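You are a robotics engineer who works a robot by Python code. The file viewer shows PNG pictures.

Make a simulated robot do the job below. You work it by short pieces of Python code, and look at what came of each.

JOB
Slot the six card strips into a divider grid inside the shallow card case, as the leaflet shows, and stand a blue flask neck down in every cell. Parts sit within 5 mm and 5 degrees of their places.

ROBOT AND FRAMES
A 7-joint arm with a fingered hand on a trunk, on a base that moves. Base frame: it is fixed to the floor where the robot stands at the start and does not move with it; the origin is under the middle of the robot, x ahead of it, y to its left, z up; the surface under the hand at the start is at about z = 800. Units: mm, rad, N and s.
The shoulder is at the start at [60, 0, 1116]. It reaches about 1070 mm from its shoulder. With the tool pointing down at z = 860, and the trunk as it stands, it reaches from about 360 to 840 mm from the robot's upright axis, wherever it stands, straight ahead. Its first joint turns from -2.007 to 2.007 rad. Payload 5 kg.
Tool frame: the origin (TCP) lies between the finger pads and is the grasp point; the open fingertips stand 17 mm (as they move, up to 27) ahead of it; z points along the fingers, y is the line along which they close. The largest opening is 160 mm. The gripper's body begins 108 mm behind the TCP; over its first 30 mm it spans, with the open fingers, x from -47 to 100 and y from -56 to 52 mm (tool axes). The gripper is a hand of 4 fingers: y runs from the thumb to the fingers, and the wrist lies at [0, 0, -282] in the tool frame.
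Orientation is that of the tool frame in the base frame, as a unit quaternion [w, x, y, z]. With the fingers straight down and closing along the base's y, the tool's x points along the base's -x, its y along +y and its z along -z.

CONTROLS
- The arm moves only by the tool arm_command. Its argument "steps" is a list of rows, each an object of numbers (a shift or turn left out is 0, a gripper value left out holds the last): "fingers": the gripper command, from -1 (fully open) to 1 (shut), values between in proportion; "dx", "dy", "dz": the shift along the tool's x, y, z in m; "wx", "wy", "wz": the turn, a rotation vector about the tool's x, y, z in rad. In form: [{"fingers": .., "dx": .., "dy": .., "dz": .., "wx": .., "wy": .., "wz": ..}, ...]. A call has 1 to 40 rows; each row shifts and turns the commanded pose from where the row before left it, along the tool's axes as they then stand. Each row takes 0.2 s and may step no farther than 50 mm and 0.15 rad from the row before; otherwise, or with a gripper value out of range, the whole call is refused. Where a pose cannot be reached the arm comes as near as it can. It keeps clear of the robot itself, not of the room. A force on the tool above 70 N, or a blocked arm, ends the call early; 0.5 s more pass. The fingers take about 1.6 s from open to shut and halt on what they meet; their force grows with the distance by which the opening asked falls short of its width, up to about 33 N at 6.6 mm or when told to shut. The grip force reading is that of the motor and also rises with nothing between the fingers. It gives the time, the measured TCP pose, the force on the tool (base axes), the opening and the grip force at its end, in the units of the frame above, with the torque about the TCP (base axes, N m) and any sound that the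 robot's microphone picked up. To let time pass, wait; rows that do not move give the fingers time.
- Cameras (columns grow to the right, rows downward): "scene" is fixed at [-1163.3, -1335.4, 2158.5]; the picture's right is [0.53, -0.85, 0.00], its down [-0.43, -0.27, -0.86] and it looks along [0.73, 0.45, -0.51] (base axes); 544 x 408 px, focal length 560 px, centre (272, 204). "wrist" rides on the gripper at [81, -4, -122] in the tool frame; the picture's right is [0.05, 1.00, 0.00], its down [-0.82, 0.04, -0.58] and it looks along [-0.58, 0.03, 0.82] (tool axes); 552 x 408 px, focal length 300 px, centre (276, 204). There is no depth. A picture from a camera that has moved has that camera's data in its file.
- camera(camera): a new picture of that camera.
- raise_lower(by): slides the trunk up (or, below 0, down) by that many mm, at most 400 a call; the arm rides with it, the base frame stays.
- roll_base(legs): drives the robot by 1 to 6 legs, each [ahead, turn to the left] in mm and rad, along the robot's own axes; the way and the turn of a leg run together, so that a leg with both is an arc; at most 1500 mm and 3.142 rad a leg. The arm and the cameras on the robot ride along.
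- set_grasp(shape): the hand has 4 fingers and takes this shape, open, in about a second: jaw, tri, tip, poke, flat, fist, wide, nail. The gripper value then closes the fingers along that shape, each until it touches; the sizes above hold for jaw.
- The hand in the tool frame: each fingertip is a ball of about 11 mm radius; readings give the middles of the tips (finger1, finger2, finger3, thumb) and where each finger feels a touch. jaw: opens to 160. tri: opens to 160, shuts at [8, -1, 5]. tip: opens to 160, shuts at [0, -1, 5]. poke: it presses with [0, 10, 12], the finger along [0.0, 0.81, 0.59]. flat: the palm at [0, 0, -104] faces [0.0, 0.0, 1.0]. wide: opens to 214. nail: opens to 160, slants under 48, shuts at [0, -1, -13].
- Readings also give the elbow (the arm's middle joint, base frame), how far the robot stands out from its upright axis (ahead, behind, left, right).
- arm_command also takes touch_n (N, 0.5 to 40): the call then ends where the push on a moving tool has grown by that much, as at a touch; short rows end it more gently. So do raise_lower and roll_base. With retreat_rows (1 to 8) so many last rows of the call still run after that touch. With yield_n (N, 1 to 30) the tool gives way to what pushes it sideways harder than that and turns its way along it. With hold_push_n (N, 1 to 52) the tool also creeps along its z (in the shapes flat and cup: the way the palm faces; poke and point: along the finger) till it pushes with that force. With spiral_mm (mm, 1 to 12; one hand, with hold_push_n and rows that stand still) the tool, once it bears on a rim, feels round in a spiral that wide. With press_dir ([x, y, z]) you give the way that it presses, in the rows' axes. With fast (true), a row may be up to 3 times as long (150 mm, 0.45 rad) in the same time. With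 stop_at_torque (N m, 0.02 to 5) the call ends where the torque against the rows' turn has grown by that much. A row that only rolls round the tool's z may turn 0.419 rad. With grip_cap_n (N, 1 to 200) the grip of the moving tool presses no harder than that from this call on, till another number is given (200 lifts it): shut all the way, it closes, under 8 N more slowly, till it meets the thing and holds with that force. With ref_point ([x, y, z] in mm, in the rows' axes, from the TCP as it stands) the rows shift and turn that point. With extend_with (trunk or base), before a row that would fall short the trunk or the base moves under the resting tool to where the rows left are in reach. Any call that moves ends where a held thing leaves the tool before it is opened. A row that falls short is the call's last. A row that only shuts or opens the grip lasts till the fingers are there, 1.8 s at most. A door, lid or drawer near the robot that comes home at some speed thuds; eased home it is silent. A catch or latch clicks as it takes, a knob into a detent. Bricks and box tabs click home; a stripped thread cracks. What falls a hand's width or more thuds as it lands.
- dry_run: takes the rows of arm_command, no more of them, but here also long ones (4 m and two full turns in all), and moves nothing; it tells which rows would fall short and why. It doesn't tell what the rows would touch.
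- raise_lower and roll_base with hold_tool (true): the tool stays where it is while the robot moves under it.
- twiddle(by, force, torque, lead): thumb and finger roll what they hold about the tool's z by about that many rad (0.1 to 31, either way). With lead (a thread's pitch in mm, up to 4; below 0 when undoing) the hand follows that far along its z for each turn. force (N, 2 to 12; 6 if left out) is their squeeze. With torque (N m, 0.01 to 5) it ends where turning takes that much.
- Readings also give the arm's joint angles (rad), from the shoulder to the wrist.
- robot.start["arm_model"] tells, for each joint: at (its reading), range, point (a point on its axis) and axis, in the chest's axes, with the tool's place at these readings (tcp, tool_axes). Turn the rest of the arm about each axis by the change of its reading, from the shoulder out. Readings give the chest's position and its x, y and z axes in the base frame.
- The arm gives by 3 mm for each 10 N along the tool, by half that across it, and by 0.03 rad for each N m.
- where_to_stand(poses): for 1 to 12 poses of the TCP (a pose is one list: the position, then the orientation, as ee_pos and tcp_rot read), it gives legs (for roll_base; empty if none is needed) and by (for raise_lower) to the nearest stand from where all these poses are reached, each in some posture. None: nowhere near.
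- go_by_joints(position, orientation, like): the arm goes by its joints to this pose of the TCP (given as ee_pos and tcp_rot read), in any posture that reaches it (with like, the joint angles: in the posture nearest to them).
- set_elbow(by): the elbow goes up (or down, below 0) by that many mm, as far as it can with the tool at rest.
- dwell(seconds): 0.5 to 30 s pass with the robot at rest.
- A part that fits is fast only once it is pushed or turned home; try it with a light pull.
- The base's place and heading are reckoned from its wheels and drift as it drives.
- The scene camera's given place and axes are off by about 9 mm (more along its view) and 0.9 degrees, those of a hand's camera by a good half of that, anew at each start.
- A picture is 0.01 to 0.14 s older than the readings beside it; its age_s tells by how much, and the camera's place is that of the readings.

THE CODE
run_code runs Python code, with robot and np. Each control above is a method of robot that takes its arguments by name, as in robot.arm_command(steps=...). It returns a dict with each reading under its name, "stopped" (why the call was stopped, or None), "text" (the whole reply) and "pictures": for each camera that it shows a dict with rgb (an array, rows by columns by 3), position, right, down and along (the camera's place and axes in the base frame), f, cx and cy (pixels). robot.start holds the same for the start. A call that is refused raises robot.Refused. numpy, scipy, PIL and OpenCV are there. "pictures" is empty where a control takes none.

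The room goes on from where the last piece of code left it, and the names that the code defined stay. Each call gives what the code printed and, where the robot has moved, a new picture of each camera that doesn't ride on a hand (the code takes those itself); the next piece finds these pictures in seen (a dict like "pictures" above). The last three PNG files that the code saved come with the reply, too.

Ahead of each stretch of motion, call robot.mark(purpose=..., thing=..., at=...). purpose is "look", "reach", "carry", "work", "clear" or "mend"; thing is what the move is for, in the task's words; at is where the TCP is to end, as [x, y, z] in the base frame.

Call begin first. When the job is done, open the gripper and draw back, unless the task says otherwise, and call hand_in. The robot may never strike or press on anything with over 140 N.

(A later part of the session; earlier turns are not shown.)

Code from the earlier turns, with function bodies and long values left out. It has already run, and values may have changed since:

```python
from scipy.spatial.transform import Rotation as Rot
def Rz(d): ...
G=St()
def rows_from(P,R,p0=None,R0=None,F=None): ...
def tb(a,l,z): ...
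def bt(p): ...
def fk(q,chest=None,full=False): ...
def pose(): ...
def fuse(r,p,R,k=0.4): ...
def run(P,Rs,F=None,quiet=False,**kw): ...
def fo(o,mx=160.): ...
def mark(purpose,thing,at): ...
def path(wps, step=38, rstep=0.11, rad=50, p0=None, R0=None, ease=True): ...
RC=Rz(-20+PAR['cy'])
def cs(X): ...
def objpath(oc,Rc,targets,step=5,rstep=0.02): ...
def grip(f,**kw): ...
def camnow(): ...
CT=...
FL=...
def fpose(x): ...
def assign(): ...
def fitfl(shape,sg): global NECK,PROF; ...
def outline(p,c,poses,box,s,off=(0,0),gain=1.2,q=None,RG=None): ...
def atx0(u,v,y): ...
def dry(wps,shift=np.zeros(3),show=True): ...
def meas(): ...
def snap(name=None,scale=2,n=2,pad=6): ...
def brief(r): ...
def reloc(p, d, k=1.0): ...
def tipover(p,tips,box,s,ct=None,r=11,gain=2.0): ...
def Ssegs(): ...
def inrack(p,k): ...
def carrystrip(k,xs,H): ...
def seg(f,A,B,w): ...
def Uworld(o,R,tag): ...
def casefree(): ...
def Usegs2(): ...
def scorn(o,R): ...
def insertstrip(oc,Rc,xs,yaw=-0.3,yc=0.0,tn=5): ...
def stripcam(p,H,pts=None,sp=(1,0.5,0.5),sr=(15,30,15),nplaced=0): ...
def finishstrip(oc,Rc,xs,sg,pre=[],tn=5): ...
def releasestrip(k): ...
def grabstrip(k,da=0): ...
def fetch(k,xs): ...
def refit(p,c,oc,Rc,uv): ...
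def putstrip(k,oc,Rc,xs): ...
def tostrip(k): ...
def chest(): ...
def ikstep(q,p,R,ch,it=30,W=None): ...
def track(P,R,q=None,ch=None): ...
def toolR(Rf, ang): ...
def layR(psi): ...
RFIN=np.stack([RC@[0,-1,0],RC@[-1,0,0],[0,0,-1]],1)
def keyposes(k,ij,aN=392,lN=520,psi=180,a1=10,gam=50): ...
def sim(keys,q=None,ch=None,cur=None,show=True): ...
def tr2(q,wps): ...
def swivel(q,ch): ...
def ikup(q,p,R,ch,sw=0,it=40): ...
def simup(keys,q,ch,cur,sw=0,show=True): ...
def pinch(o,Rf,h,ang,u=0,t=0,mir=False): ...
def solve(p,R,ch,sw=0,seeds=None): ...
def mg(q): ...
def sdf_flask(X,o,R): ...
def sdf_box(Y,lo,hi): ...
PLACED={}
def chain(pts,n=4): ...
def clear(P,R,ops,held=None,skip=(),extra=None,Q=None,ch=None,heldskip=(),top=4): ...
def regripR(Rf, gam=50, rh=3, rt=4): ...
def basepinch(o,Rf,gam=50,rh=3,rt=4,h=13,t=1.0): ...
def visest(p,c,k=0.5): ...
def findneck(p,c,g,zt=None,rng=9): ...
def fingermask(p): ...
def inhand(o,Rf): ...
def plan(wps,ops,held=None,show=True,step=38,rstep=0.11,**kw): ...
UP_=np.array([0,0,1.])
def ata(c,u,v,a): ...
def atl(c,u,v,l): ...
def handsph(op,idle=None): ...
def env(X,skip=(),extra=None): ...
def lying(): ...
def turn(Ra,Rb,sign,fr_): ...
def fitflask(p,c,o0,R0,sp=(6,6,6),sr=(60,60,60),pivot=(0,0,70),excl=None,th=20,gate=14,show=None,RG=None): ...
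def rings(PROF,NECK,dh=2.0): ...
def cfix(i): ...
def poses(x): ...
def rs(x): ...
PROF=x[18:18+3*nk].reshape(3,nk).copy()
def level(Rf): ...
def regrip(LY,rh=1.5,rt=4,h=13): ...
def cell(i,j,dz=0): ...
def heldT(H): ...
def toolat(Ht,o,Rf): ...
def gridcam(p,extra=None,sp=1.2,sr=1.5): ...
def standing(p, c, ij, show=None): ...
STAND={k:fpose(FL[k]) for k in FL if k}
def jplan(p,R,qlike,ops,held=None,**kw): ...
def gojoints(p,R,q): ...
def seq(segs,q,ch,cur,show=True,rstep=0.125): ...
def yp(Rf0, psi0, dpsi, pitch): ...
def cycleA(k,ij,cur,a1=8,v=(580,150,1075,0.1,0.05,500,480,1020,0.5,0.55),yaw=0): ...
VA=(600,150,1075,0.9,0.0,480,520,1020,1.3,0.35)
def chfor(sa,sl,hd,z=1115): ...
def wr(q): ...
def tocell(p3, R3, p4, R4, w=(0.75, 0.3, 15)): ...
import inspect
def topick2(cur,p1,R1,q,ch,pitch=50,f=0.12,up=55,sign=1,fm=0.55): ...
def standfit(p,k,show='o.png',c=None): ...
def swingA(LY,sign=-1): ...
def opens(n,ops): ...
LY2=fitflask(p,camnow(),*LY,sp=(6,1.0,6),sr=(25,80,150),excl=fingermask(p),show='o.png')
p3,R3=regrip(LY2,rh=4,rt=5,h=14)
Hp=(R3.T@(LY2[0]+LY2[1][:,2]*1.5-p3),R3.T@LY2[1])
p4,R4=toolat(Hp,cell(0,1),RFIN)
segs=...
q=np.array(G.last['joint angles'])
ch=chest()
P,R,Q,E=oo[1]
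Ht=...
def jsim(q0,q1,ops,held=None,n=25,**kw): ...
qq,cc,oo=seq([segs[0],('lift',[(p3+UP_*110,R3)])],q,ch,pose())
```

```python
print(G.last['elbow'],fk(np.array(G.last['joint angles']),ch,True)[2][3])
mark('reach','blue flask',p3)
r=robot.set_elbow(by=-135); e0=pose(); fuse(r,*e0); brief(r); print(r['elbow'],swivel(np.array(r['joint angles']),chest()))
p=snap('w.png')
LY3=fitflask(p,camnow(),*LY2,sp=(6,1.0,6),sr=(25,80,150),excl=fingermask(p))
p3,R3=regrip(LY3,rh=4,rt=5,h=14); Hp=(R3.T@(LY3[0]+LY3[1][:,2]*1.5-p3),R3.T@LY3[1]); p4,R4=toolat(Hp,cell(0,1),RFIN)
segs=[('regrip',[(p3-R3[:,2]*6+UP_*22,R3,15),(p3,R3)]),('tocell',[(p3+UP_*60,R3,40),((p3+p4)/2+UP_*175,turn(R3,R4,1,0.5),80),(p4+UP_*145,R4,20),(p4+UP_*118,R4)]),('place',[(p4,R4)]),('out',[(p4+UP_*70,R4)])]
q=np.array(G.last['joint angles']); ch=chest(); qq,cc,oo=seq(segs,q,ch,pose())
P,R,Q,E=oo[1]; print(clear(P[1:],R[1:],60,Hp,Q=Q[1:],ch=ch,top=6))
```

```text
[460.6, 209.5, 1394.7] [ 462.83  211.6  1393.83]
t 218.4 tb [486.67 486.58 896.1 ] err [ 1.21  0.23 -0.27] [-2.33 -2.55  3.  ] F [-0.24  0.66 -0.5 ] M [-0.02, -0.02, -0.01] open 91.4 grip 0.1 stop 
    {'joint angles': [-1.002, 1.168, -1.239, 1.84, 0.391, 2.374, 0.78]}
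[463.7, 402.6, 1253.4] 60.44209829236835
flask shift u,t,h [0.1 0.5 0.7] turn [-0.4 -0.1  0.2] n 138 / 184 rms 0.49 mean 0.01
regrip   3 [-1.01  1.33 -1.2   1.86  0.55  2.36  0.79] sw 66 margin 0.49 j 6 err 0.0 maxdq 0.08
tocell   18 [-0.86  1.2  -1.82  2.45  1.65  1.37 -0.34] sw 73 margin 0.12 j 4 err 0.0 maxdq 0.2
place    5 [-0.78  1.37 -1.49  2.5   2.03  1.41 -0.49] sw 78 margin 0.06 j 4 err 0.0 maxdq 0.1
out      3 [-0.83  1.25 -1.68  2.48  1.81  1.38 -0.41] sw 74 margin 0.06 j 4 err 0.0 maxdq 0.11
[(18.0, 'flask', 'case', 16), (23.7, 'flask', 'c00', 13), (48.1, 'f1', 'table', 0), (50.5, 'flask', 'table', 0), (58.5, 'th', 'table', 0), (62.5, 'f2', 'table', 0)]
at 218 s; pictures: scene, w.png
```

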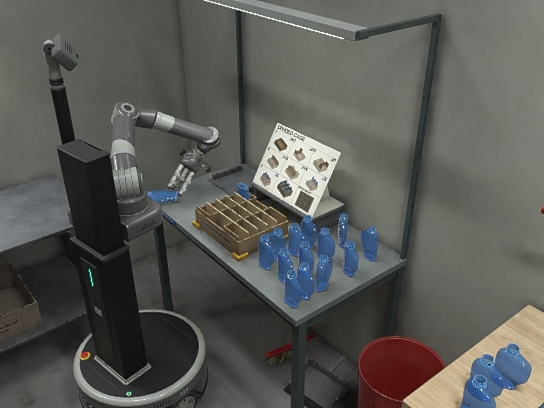

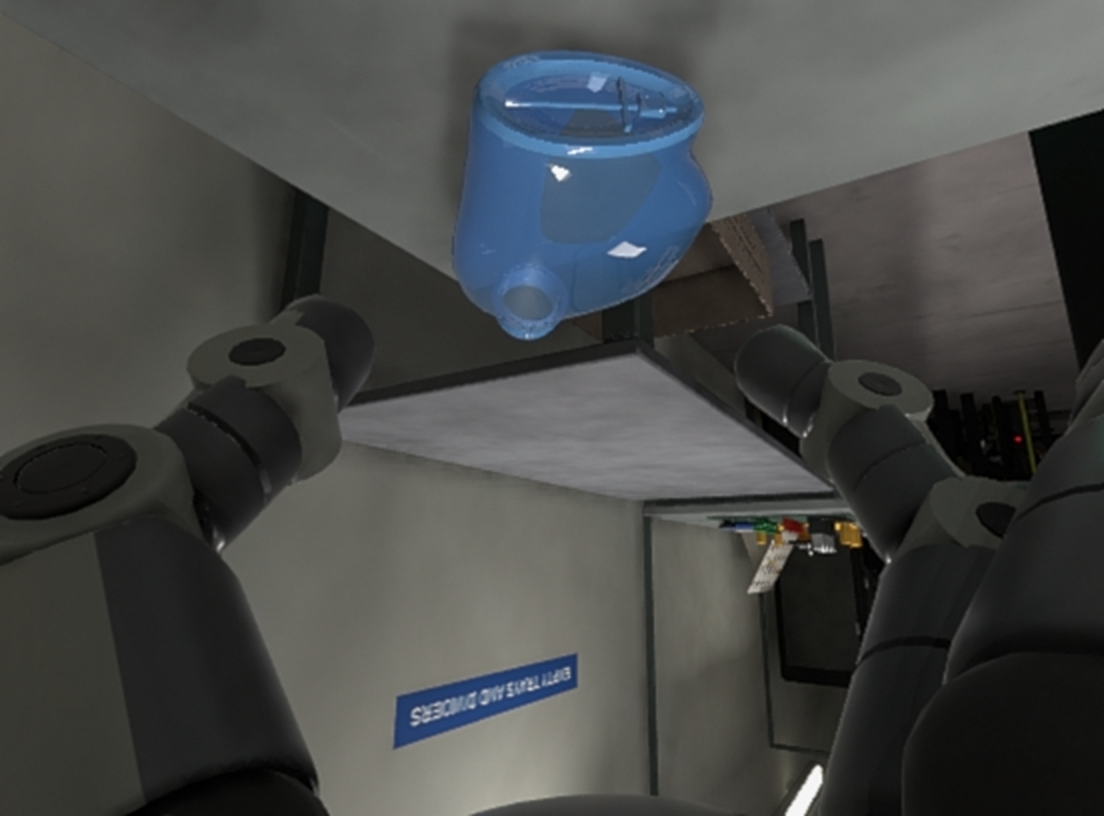

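```python
P,R=path(segs[0][1],26); r=run(P,R,opens(len(P),[90,86,84]))
r=grip(fo(73),grip_cap_n=12); r=grip(fo(56),grip_cap_n=12); brief(r)
t=r.get('touch')
if 56<r['opening']<66 and t and t[1] and t[3]:
    pg=snap(n=1); cg=camnow(); eg=pose()
    P,R=path(segs[1][1],38,0.125); mark('carry','blue flask',p4)
    r=run(P,R); p=snap('w.png')
    o,Rf=fitflask(pg,cg,*LY3,sp=(4,3,4),sr=(60,80,150),pivot=(0,0,10),excl=fingermask(pg),show='o1.png'); Hg=(eg[1].T@(o-eg[0]),eg[1].T@Rf); print(Hg)
    c=gridcam(p); e,Re=pose(); 
    ec,Rec=c[0]-c[1]@CT[1].T@CT[0],c[1]@CT[1].T; print('tool by grid - est',bt(ec-e),Rot.from_matrix(Rec@Re.T).as_rotvec()*1000)
    o,Rf=fitflask(p,c,ec+Rec@Hg[0],Rec@Hg[1],sp=(2,2,2),sr=(40,40,40),pivot=(0,0,10),excl=p['fm'],show='o.png'); print('vs cell',cs(o)-cs(cell(0,1)),np.degrees(Rot.from_matrix(RFIN.T@Rf).as_rotvec()))
```

```text
t 219.6 tb [471.23 485.38 822.7 ] err [-1.24 -0.43  0.2 ] [-2.93  0.92 -0.3 ] F [-0.18 -0.38  1.3 ] M [0.07, -0.06, 0.0] open 83.3 grip 0.1 stop 
    {'touch': [None, None, None, [8.0, -61.5, 17.2]], 'joint angles': [-1.012, 1.333, -1.196, 1.862, 0.543, 2.36, 0.789]}
t 222.0 tb [471.21 485.16 822.6 ] err [-1.24 -0.43  0.2 ] [-2.93  0.92 -0.3 ] F [ 0.12  0.26 -0.3 ] M [0.02, 0.02, 0.0] open 59.3 grip 12.1 stop 
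    {'mean force': [0.23, 0.0, 0.1], 'touch': [None, [0.9, 32.9, 8.0], None, [-2.1, -32.1, 2.8]], 'joint angles': [-1.014, 1.333, -1.197, 1.862, 0.543, 2.36, 0.789]}
t 226.0 tb [ 650.07   67.32 1052.9 ] err [0.25 0.41 0.93] [-4.11  5.71  0.41] F [ 0.28  0.1  -0.3 ] M [-0.01, 0.02, -0.04] open 58.5 grip 11.6 stop 
    {'touch': [None, [1.8, 32.7, 8.2], None, [-2.4, -31.9, 3.2]], 'joint angles': [-0.859, 1.23, -1.824, 2.445, 1.639, 1.405, -0.335]}
flask shift u,t,h [ 2.4 -0.8  2.4] turn [-0.9 -1.6 -1.7] n 97 / 143 rms 0.57 mean -0.08
(array([10.91,  4.18,  0.25]), array([[ 0.05, -0.61, -0.79],
       [ 0.97,  0.22, -0.11],
       [ 0.24, -0.76,  0.61]]))
cam 55 [-1.72  0.51 -0.71  0.26  0.04 -0.65] {'g0': (12, 0.0), 'g1': (12, -0.1), 'g2': (7, 0.1), 'Lt1': (3, -0.0), 'Lt2': (2, 0.0), 'Rt2': (2, 0.0), 'Rt3': (3, 0.0), 'Rt4': (1, 0.0)}
tool by grid - est [-2.05  3.56 -1.01] [-1.97  3.08  0.64]
flask shift u,t,h [ 0.4 -0.6  0. ] turn [ 1.3 -0.2 -0.7] n 86 / 378 rms 0.87 mean -0.05
vs cell [ -0.43   1.1  116.61] [ 0.06 -1.48 -2.46]
at 226 s; pictures: scene, w.png, o1.png, o.png
```

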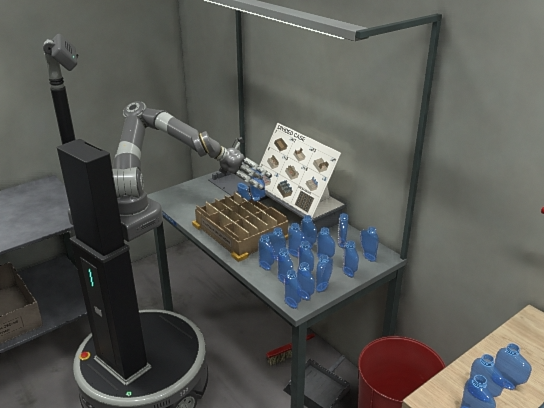

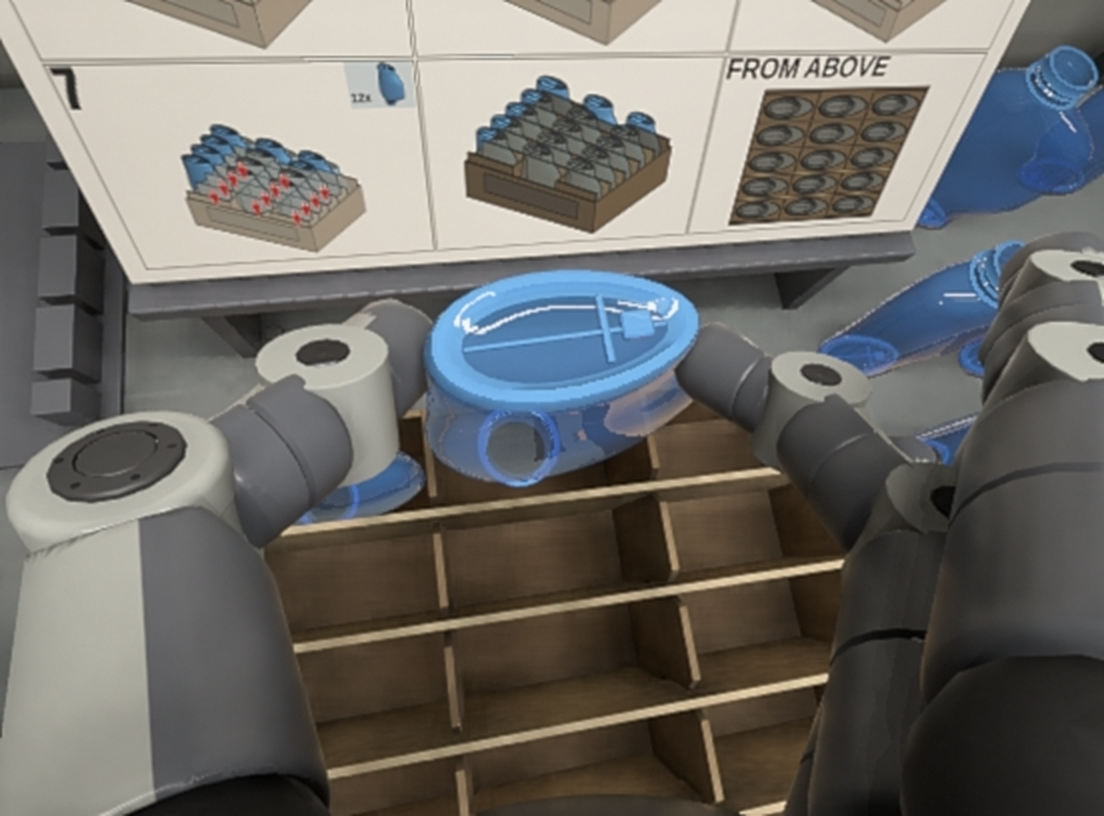

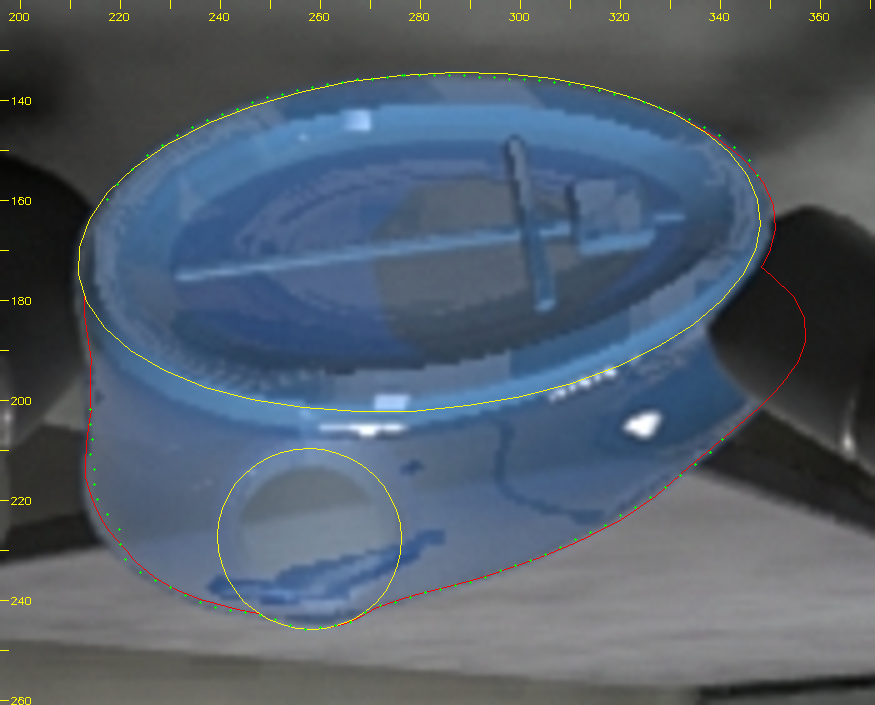

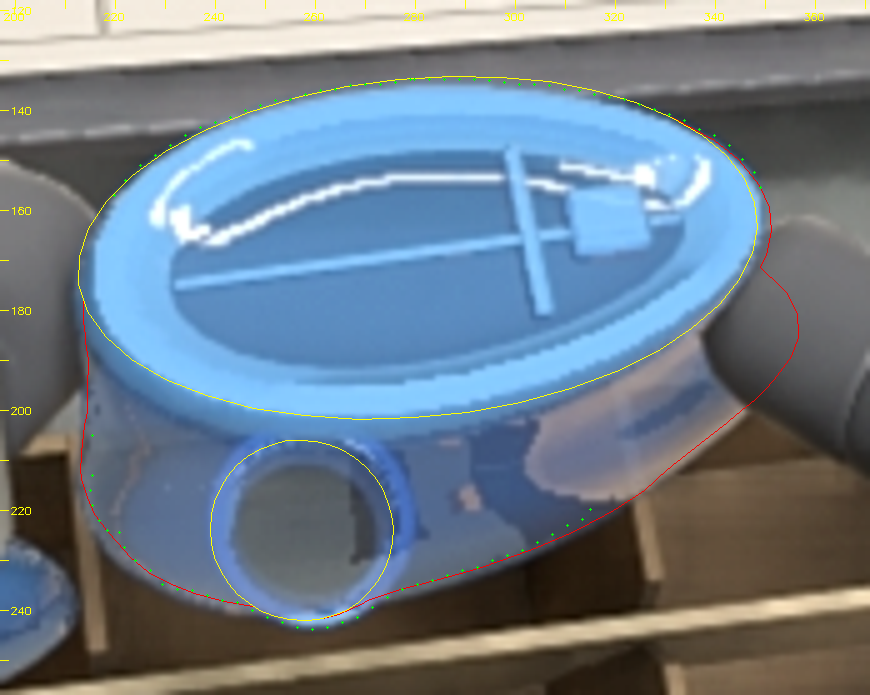

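```python
oc,Rc=ec+Rec@Hg[0],Rec@Hg[1]; print('vs cell',cs(oc)-cs(cell(0,1)),np.degrees(Rot.from_matrix(RFIN.T@Rc).as_rotvec()))
# rows are relative, so work in the frame that the grid picture gives
G.est=(ec,Rec)
P1,R1_=objpath(oc,Rc,[(cell(0,1,98),RFIN,12),(cell(0,1,7),RFIN,19)],rstep=0.03)
pe,Re_=toolat(Hg,cell(0,1,-2),RFIN)
G.idle=(95,110); print(len(P1),robot.dry_run(steps=rows_from(P1+[pe],R1_+[Re_]))['text'][:100])
print(clear(P1+[pe],R1_+[Re_],59,top=6))
G.idle=(95,110,124); print(clear([pe,pe+UP_*20,pe+UP_*40],[Re_]*3,78,extra={'new':(cell(0,1,-2),RFIN)},top=8))
print([ (cs(pe+Re_@np.array(t))).round(1) for t in ([-30,95,4.6],[-30,110,-2],[0,-42,4],[0,42,6])])
```

```text
vs cell [ -0.84   1.52 116.66] [-1.2  -1.29 -1.77]
7 every row is in reach
fingertips at the last pose, as now bent (base frame): [[588.0, -261.0, 969.0]
[(1.6, 'f3', 'case', 7), (2.8, 'th', 'c00', 7), (10.6, 'th', 'case', 7), (18.5, 'f2', 'case', 7), (48.9, 'f1', 'case', 7), (51.1, 'body', 'case', 7)]
[(-2.0, 'th', 'c00', 0), (1.6, 'f3', 'case', 0), (4.8, 'f2', 'new', 0), (6.3, 'th', 'new', 0), (9.6, 'th', 'case', 0), (19.5, 'f2', 'case', 0), (33.7, 'f3', 'new', 0), (48.7, 'f1', 'new', 0)]
[array([ 57.6, -76. , 916.4]), array([ 49.3, -89. , 922. ]), array([105.1,  55.7, 925.4]), array([ 88.5, -26.3, 933.4])]
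at 226 s; pictures: scene
```

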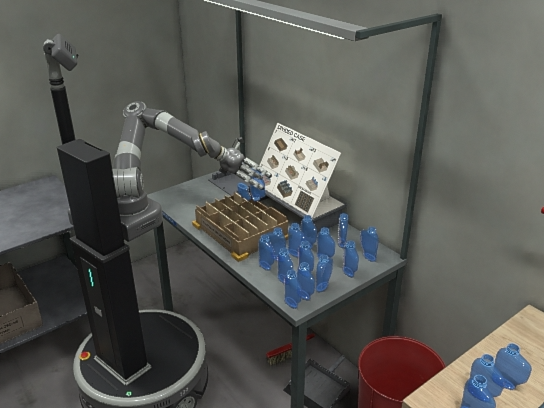

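```python
for op in (59,70,78):
    H=handsph(op)['th']; X=pe+H[:,:3]@Re_.T; d=sdf_flask(X,*PLACED['c00'])-H[:,3]
    print(op); 
    for h,x,dd in zip(H,X,d): 
        if dd<15: print('  ',h.round(1),cs(x).round(1),round(dd,1))
print(cs(PLACED['c00'][0]),PROF)
```

```text
59
   [  0.  -40.2   4.   11. ] [104.7  53.9 925.6] 12.6
   [  0.  -42.6  -3.1  12. ] [ 99.9  58.  929.6] 11.5
   [  0.  -45.1 -10.1  13. ] [ 95.1  62.  933.7] 10.1
   [  0.  -47.5 -17.2  14. ] [ 90.2  66.  937.7] 6.4
   [  0.  -47.5 -17.2  14. ] [ 90.2  66.  937.7] 6.4
   [  0.  -53.7 -29.6  15. ] [ 82.1  74.9 944.6] 2.8
   [  0.  -59.8 -42.   16. ] [ 74.   83.8 951.4] 3.4
   [  0.  -65.9 -54.5  17. ] [ 65.9  92.7 958.3] 8.8
   [  0.  -65.9 -54.5  17. ] [ 65.9  92.7 958.3] 8.8
70
   [  0.  -45.7   4.   11. ] [105.9  59.2 925. ] 9.1
   [  0.  -47.8  -3.2  12. ] [100.9  63.  929.1] 7.9
   [  0.  -49.9 -10.3  13. ] [ 95.9  66.7 933.3] 6.1
   [  0.  -52.  -17.5  14. ] [ 90.9  70.4 937.4] 2.5
   [  0.  -52.  -17.5  14. ] [ 90.9  70.4 937.4] 2.5
   [  0.  -57.5 -30.3  15. ] [ 82.4  78.8 944.6] -0.0
   [  0.  -63.  -43.1  16. ] [ 73.9  87.2 951.7] 2.2
   [  0.  -68.6 -56.   17. ] [ 65.3  95.6 958.9] 8.8
   [  0.  -68.6 -56.   17. ] [ 65.3  95.6 958.9] 8.8
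78
   [  0.  -49.7   4.   11. ] [106.8  63.1 924.6] 5.7
   [  0.  -51.5  -3.2  12. ] [101.7  66.6 928.8] 4.7
   [  0.  -53.4 -10.5  13. ] [ 96.6  70.1 933. ] 3.0
   [  0.  -55.2 -17.7  14. ] [ 91.5  73.6 937.2] -0.4
   [  0.  -55.2 -17.7  14. ] [ 91.5  73.6 937.2] -0.4
   [  0.  -60.3 -30.8  15. ] [ 82.6  81.7 944.6] -2.0
   [  0.  -65.4 -43.9  16. ] [ 73.8  89.7 952. ] 1.4
   [  0.  -70.5 -57.   17. ] [ 64.9  97.8 959.4] 8.9
   [  0.  -70.5 -57.   17. ] [ 64.9  97.8 959.4] 8.9
[ 99.   120.   943.32] [[-34.58 -34.05 -34.43 -34.55 -34.46 -34.93 -35.4  -36.64 -37.29 -36.72 -35.69 -34.59 -33.26 -26.39 -19.57]
 [ 30.8   33.28  33.23  34.24  38.33  46.72  55.72  58.25  58.87  58.67  58.69  54.13  39.28  27.1   16.6 ]
 [ 16.76  15.84  15.9   15.94  15.94  15.91  15.7   15.4   15.73  16.5   17.21  17.83  17.89  18.04  18.1 ]]
at 226 s; pictures: none, as the robot has not moved
```

```python
Rt=Rz(2)@RFIN; off=RC@[0,-0.8,0]
P1,R1_=objpath(oc,Rc,[(cell(0,1,98)+off,Rt,12),(cell(0,1,7)+off,Rt,19)],rstep=0.03)
pe,Re_=toolat(Hg,cell(0,1,-2)+off,Rt)
print(clear([pe],[Re_],59,top=2),clear([pe],[Re_],69,top=2))
r=run(P1,R1_)
p=snap('w.png')
c=gridcam(p); ec,Rec=c[0]-c[1]@CT[1].T@CT[0],c[1]@CT[1].T; e,Re=pose(); print('tool by grid - est',bt(ec-e))
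oc,Rc=ec+Rec@Hg[0],Rec@Hg[1]; print('vs cell',cs(oc)-cs(cell(0,1)),np.degrees(Rot.from_matrix(RFIN.T@Rc).as_rotvec()))
```

```text
[(1.6, 'f3', 'case', 0), (4.9, 'th', 'c00', 0)] [(1.6, 'f3', 'case', 0), (2.4, 'th', 'c00', 0)]
t 227.9 tb [650.49  64.17 941.3 ] err [ 1.63 -3.91 -0.13] [ 4.49 -5.99 -1.81] F [ 0.61 -0.2  -0.6 ] M [-0.01, -0.04, 0.01] open 58.5 grip 11.9 stop 
    {'touch': [None, [0.7, 33.0, 7.9], None, [-1.8, -31.6, 3.5]], 'joint angles': [-0.796, 1.407, -1.508, 2.508, 2.051, 1.436, -0.483]}
cam 56 [-1.96  0.52  0.27  2.97  0.26 -2.48] {'g0': (8, 0.0), 'g1': (9, -0.0), 'Lt1': (4, -0.0), 'Lwt2': (1, -1.4), 'Rt3': (1, 0.2), 'Rwt': (7, 0.1), 'cL': (1, -0.1)}
tool by grid - est [-1.35  2.95  0.6 ]
vs cell [ 0.24 -1.85  7.45] [ 0.16 -0.37 -1.74]
at 228 s; pictures: scene, w.png
```

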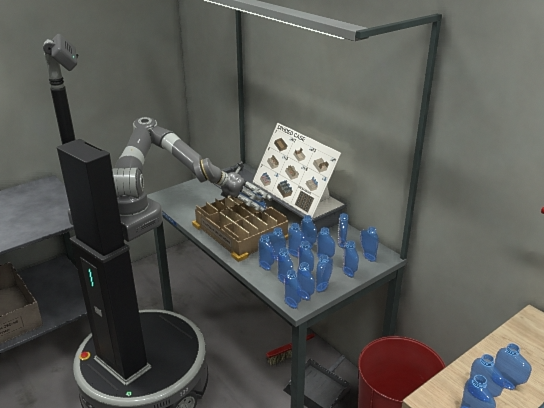

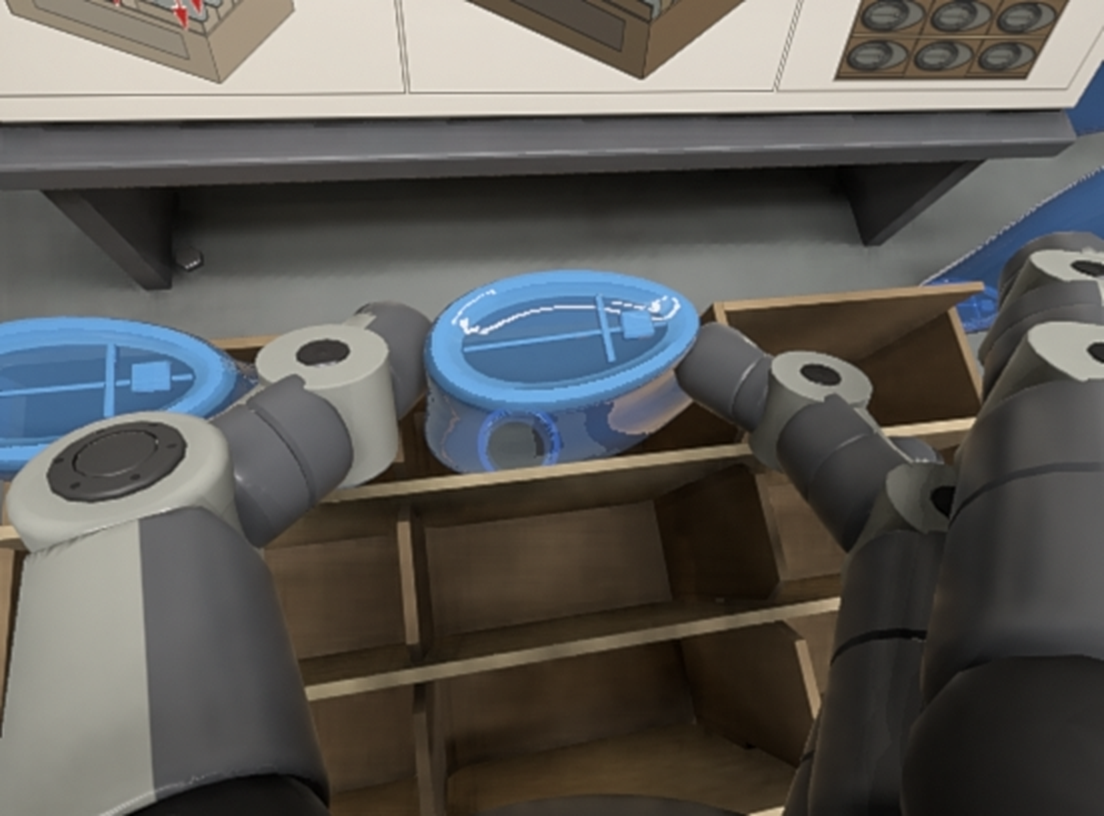

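```python
dv=tb(-1.7,3.2,0); G.ot=G.ot+dv; G.est=(ec,Rec)
for j in STAND: STAND[j]=(STAND[j][0]+dv,STAND[j][1])
P,R=objpath(oc,Rc,[(cell(0,1,-4)+off,Rt,3)])
r=run(P,R,touch_n=2.5)
print('height',cs(pose()[0]+pose()[1]@Hg[0])-cs(cell(0,1)))
```

```text
t 229.5 tb [649.35  68.43 932.7 ] err [0.49 0.35 2.27] [-2.05 -0.71  6.27] F [ 0.17 -0.47  1.5 ] M [0.04, -0.01, -0.03] open 58.5 grip 11.8 stop stopped in row 4: the force on the tool changed by as much as was asked; the commanded pos
    {'touch': [None, [1.0, 32.7, 7.5], None, [-0.9, -32.7, 2.5]], 'joint angles': [-0.794, 1.424, -1.484, 2.508, 2.077, 1.438, -0.496]}
height [ 0.51 -0.39 -1.72]
at 229 s; pictures: scene
```

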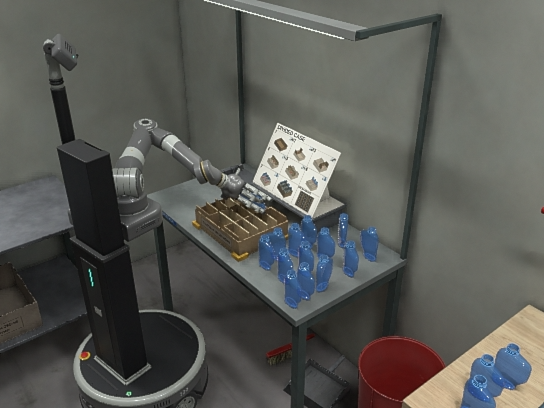

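```python
mark('clear','blue flask',pose()[0]+UP_*60)
r=grip(fo(70)); brief(r); print(r['fingertips'])
p=snap('w.png'); c=gridcam(p)
e,Re=pose(); on,Rn=fitflask(p,c,cell(0,1,-2),Rt,sp=(3,3,1),sr=(30,30,60),pivot=(0,0,10),excl=p['fm']); print(cs(on)-cs(cell(0,1)),np.degrees(Rot.from_matrix(RFIN.T@Rn).as_rotvec()))
PLACED['c01']=(e+Re@Hg[0],Re@Hg[1])
for dirn in ([0,0,1],[-0.5,0,1],[-0.5,0.1,1],[-1,0.1,1]):
    d=RC@np.array(dirn,float); d/=np.linalg.norm(d); print(dirn,clear([e+d*s for s in range(0,60,4)],[Re]*15,70,top=4))
```

```text
t 230.8 tb [649.45  68.46 932.5 ] err [0.49 0.35 2.27] [-2.05 -0.71  6.27] F [-0.28 -0.1  -0.6 ] M [-0.01, -0.01, 0.0] open 69.1 grip 0.1 stop 
    {'mean force': [0.25, -0.15, 0.57], 'joint angles': [-0.794, 1.424, -1.482, 2.508, 2.077, 1.438, -0.496]}
[[29.8, 121.3, -12.3], [0.3, 44.6, 5.5], [-30.3, 121.6, -10.4], [0.0, -46.4, 4.8]]
cam 57 [-0.39 -0.37 -0.22  1.92  0.82 -1.16] {'g0': (8, 0.3), 'g1': (9, -0.1), 'Lwt2': (2, -0.1), 'Rwt': (6, 0.1)}
flask shift u,t,h [-1.6 -2.1 -0.4] turn [ 2.6 -1.2 -0.4] n 87 / 222 rms 1.13 mean -0.07
[ 1.61  1.39 -1.66] [ 2.57 -1.29 -2.4 ]
[0, 0, 1] [(1.5, 'f2', 'c01', 0), (2.0, 'th', 'c00', 0), (2.1, 'f3', 'case', 0), (2.8, 'th', 'c01', 1)]
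[-0.5, 0, 1] [(1.5, 'f2', 'c01', 0), (2.0, 'th', 'c00', 0), (2.1, 'f3', 'case', 0), (2.7, 'th', 'c01', 1)]
[-0.5, 0.1, 1] [(1.5, 'f2', 'c01', 0), (2.0, 'th', 'c00', 0), (2.1, 'f3', 'case', 0), (2.8, 'th', 'c01', 0)]
[-1, 0.1, 1] [(1.5, 'f2', 'c01', 0), (2.0, 'th', 'c00', 0), (2.1, 'f3', 'case', 0), (2.8, 'th', 'c01', 0)]
at 231 s; pictures: scene, w.png
```

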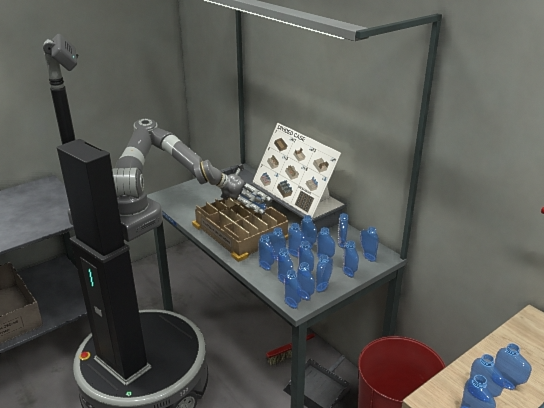

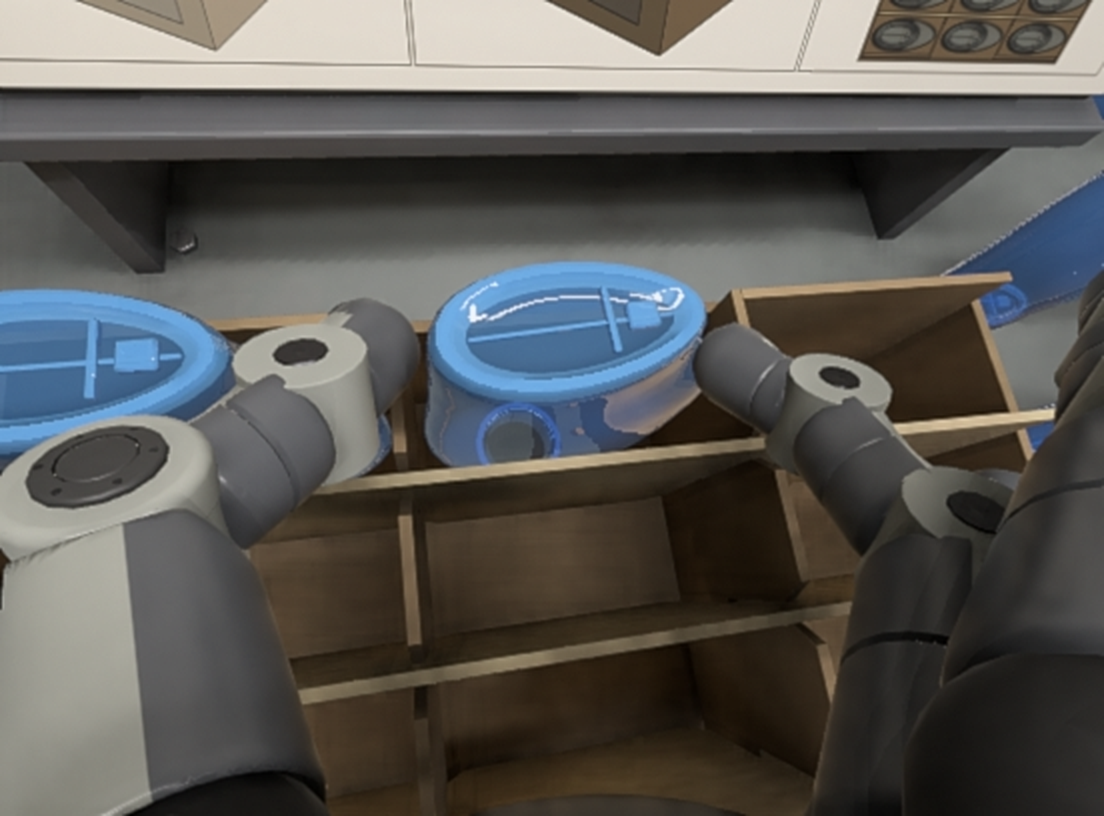

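```python
e,Re=pose(); d=RC@np.array([-0.4,0,1.]); 
r=run([e+d*s for s in (6,18,36,55)],[Re]*4)
p=snap('w.png'); c=gridcam(p)
for ij in ((0,1),): PLACED['c01']=standing(p,c,ij,show='o.png')
Ht=Hg
def cycA(k,ij,cur,a1,w=None):
    segs=cycleA(k,ij,cur,a1,VA); d=dict(segs); p3,R3=d['regrip'][0]; p4,R4=d['place'][0]
    if w: d['tocell']=tocell(p3,R3,p4,R4,w)
    return list(d.items())
q=np.array(G.last['joint angles']); ch=chest()
q2,cur2,o2=seq(cycA(2,(0,2),pose(),8,(0.8,0.7,25)),q,ch,pose()); print()
q3,cur3,o3=seq(cycA(6,(1,2),cur2,0,(0.8,0.7,25)),q2,ch,cur2)
```

```text
t 232.1 tb [627.78  70.3  986.2 ] err [ 0.43  1.72 -1.5 ] [-1.95  2.47 -0.73] F [ 0.33  0.55 -0.4 ] M [-0.01, -0.03, -0.02] open 69.0 grip 0.0 stop 
    {'joint angles': [-0.838, 1.318, -1.648, 2.559, 1.885, 1.447, -0.504]}
cam 58 [-1.24 -1.62 -0.28 -0.24  0.83 -3.27] {'g0': (4, 0.1), 'g1': (15, -0.0), 'g2': (7, 0.1), 'Lt1': (3, -0.0), 'Lt2': (2, 0.2), 'Lwt2': (1, 0.2), 'Rt2': (1, 0.1), 'Rt3': (3, 0.1), 'Rt4': (3, -0.1), 'Rwt': (6, 0.1), 'cR': (2, 0.8)}
flask shift u,t,h [ 1.3 -2.6 -0.1] turn [-0. -0. -2.] n 43 / 44 rms 0.58 mean 0.09
cell (0, 1) base off [ 2.62 -1.33 -1.9 ]
topick   27 [ 0.49  0.6  -0.75  1.56 -0.12  1.46 -2.99] sw 24 margin 0.01 j 4 err 0.0 maxdq 0.24
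pick     4 [ 0.51  0.69 -0.71  1.63  0.01  1.27 -2.95] sw 25 margin 0.02 j 7 err 0.0 maxdq 0.06
carry    34 [-1.62  1.22 -0.37  1.65 -1.16  1.68  0.6 ] sw 22 margin 0.0 j 7 err 0.001 maxdq 0.21
swing    26 [-1.    1.2  -1.26  1.84  0.37  2.43  0.72] sw 63 margin 0.29 j 6 err 0.001 maxdq 0.13
regrip   3 [-1.01  1.36 -1.22  1.84  0.53  2.4   0.7 ] sw 68 margin 0.44 j 6 err 0.0 maxdq 0.08
tocell   22 [-0.56  0.89 -1.63  2.34  1.72  1.2  -0.61] sw 54 margin 0.22 j 4 err 0.0 maxdq 0.15
place    5 [-0.4   1.06 -1.33  2.39  2.04  1.32 -0.84] sw 58 margin 0.18 j 4 err 0.0 maxdq 0.08
out      3 [-0.49  0.93 -1.5   2.37  1.86  1.23 -0.71] sw 54 margin 0.18 j 4 err 0.0 maxdq 0.09

topick   27 [ 1.01  0.66 -0.26  1.28 -0.24  1.45 -3.  ] sw 10 margin 0.0 j 7 err 0.0 maxdq 0.18
pick     4 [ 1.02  0.74 -0.25  1.36 -0.16  1.25 -2.95] sw 10 margin 0.01 j 7 err 0.0 maxdq 0.07
carry    37 [-1.24  1.27  0.1   1.58 -1.83  2.25  0.56] sw -6 margin 0.01 j 7 err 0.001 maxdq 0.2
swing    26 [-0.47  0.7  -0.43  1.84  0.32  1.59  1.5 ] sw 15 margin 0.06 j 6 err 0.0 maxdq 0.14
regrip   3 [-0.47  0.83 -0.4   1.84  0.45  1.47  1.46] sw 17 margin 0.72 j 4 err 0.001 maxdq 0.07
tocell   21 [-0.32  0.02 -1.14  2.46  2.13  0.4  -1.12] sw 1 margin 0.05 j 2 err 0.001 maxdq 1.05
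place    5 [-0.11  0.57 -1.    2.5   2.17  1.03 -1.27] sw 27 margin 0.06 j 4 err 0.0 maxdq 0.19
out      3 [-0.26  0.28 -1.15  2.49  2.1   0.71 -1.15] sw 15 margin 0.06 j 4 err 0.0 maxdq 0.16
at 232 s; pictures: scene, w.png, o.png
```

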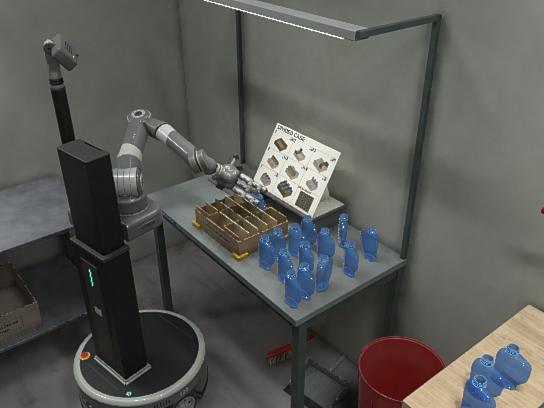

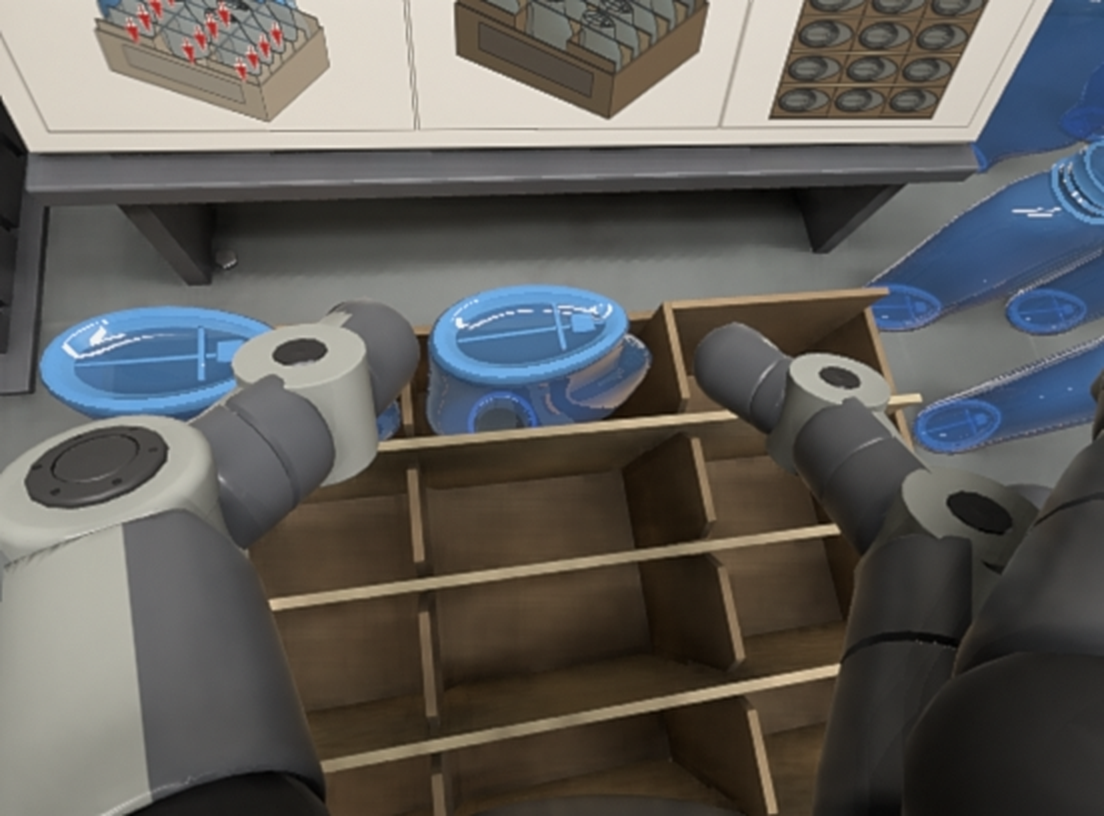

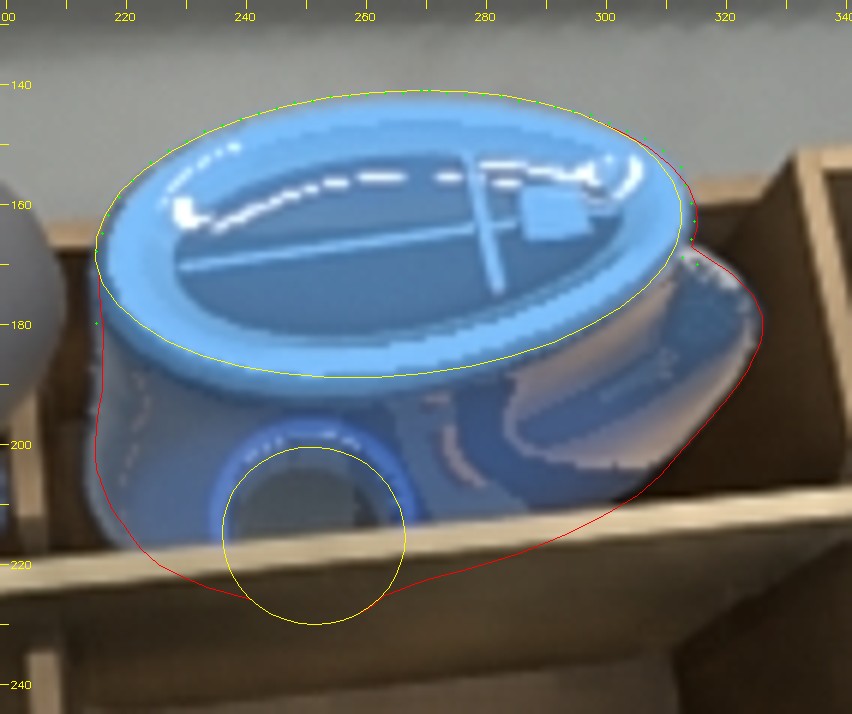

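```python
def hover(wps,k,ops=(70,54),skip=()):
    G.idle=(116,124)
    P,R,ok,cl=plan(wps,list(ops),rstep=0.125,skip=skip)
    assert ok and cl[0][0]>12,'not clear'
    mark('reach','blue flask',P[-1]-UP_*80); r=run(P,R,opens(len(P),ops))
    p=snap('w.png'); o,Rf=standfit(p,k,c=camnow()); STAND[k]=(o,Rf); FL[k][2]=np.degrees(np.arctan2(*bt(Rf[:,0])[[1,0]])); return p
segs=dict(cycA(2,(0,2),pose(),8))
p=hover(segs['topick'],2)
p1,R1=pinch(*STAND[2],130.5,8,mir=True); G.idle=(105,124)
P,R,ok,cl=plan([(p1,R1)],54,step=28,top=6)
```

```text
27 rows; every row is in reach | q [ 0.49  0.6  -0.75  1.56 -0.12  1.46 -2.99] margin 0.01 [(32.2, 'th', 'c01', 0), (39.7, 'th', 'c00', 0), (47.9, 'f2', 'c01', 0), (58.8, 'th', 2, 21)]
t 237.8 tb [ 481.71 -208.37 1016.4 ] err [-0.79  1.55  0.45] [ 2.78  0.42 -2.09] F [ 0.44 -0.05  0.  ] M [0.01, -0.01, -0.02] open 53.9 grip 0.2 stop 
    {'joint angles': [0.609, 0.545, -0.565, 1.564, -0.218, 1.431, -2.897]}
neck [ 483.34 -209.23  939.67] moved [ 1.48 -0.17  0.  ] score 94
flask shift u,t,h [-0.3 -0.2  0. ] turn [-0.  -0.   2.5] n 71 / 74 rms 0.67 mean 0.01
yaw -93.1 was -95.53609037340085
4 rows; every row is in reach | q [ 0.63  0.64 -0.53  1.64 -0.11  1.23 -2.88] margin 0.11 [(7.2, 'f2', 2, 3), (7.2, 'th', 2, 3), (16.7, 'f3', 'case', 3), (25.0, 'f1', 'case', 3), (35.4, 'th', 6, 3), (39.2, 'f2', 3, 3)]
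at 238 s; pictures: scene, w.png, o.png
```

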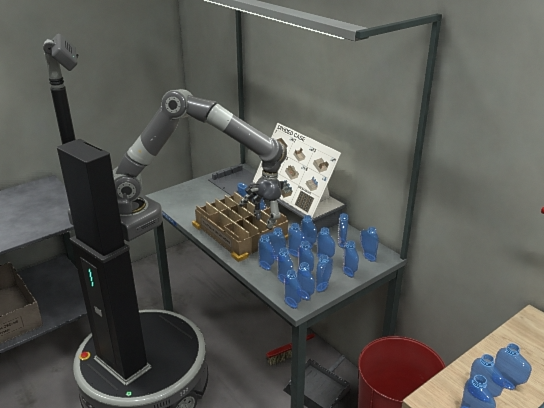

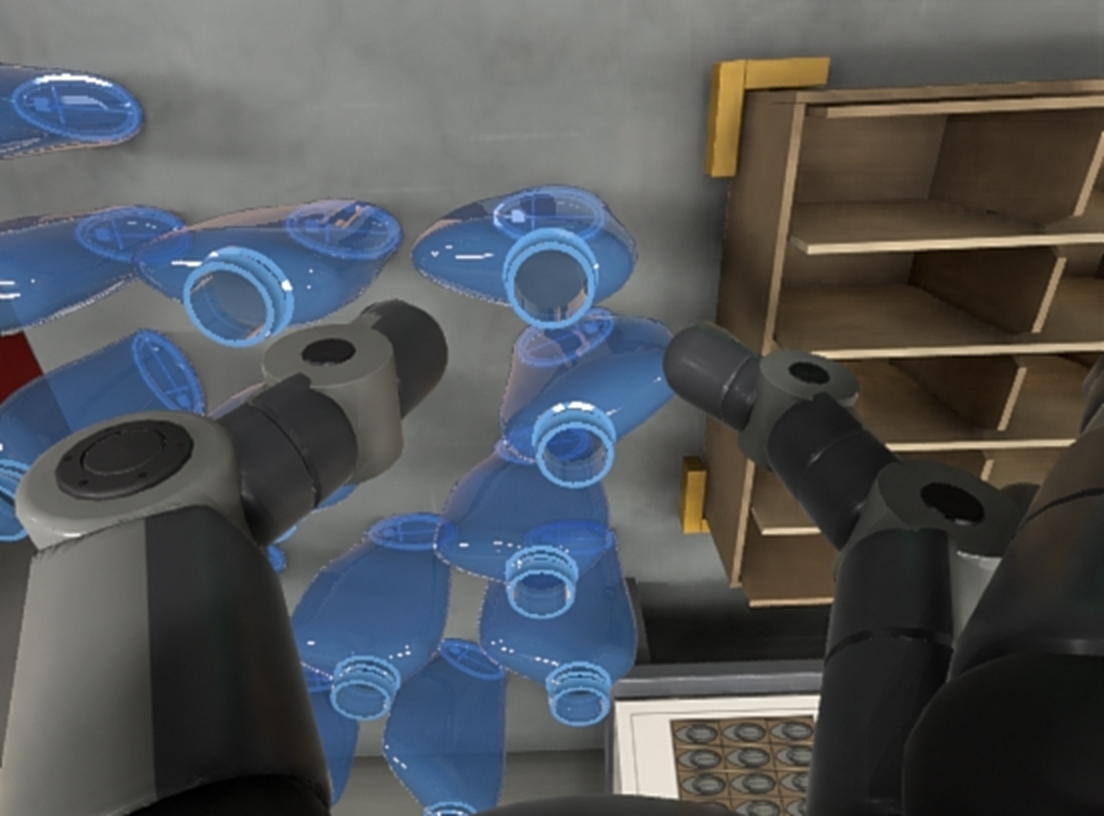

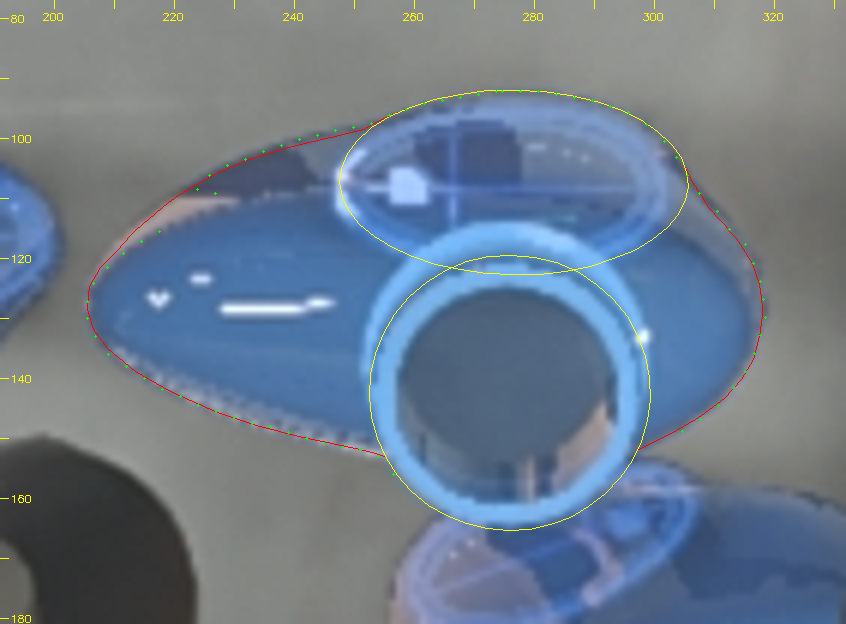

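```python
def neckgrip(P,R):
    r=run(P,R,quiet=True)
    r=grip(fo(43),grip_cap_n=14); r=grip(1.0,grip_cap_n=14); brief(r)
    t=r.get('touch'); assert 23<r['opening']<31 and t and t[1] and t[3],'grip?'
    return r
r=neckgrip(P,R)
H1=inhand(*STAND[2]); G.idle=(95,110)
VA=(590,150,1088,0.9,0.0,480,520,1020,1.3,0.35)
segs=dict(cycA(2,(0,2),pose(),8))
P,R,ok,cl=plan(segs['carry'],27,held=H1,rstep=0.125,skip=(2,),heldskip=('table',),top=8)
p=snap('w.png')
```

```text
t 241.6 tb [ 483.65 -210.75  936.6 ] err [-0.57 -0.12 -2.35] [-2.56  0.99 -3.65] F [ 0.09 -1.14  0.2 ] M [0.04, -0.06, -0.02] open 26.5 grip 14.3 stop 
    {'mean force': [0.19, -0.1, 0.65], 'touch': [None, [-0.5, 16.9, 9.1], None, [-0.6, -18.0, 7.1]], 'joint angles': [0.677, 0.625, -0.459, 1.634, -0.154, 1.22, -2.838]}
34 rows; every row is in reach | q [-1.37  1.17 -0.06  1.65 -1.5   1.91  0.67] margin 0.07 [(12.9, 'f2', 'table', 33), (14.5, 'th', 'table', 33), (16.5, 'flask', 6, 0), (22.3, 'f1', 'table', 33), (26.1, 'flask', 'legL', 33), (29.8, 'f3', 'case', 0), (31.4, 'flask', 3, 2), (31.5, 'flask', 'case', 16)]
at 242 s; pictures: scene, w.png
```

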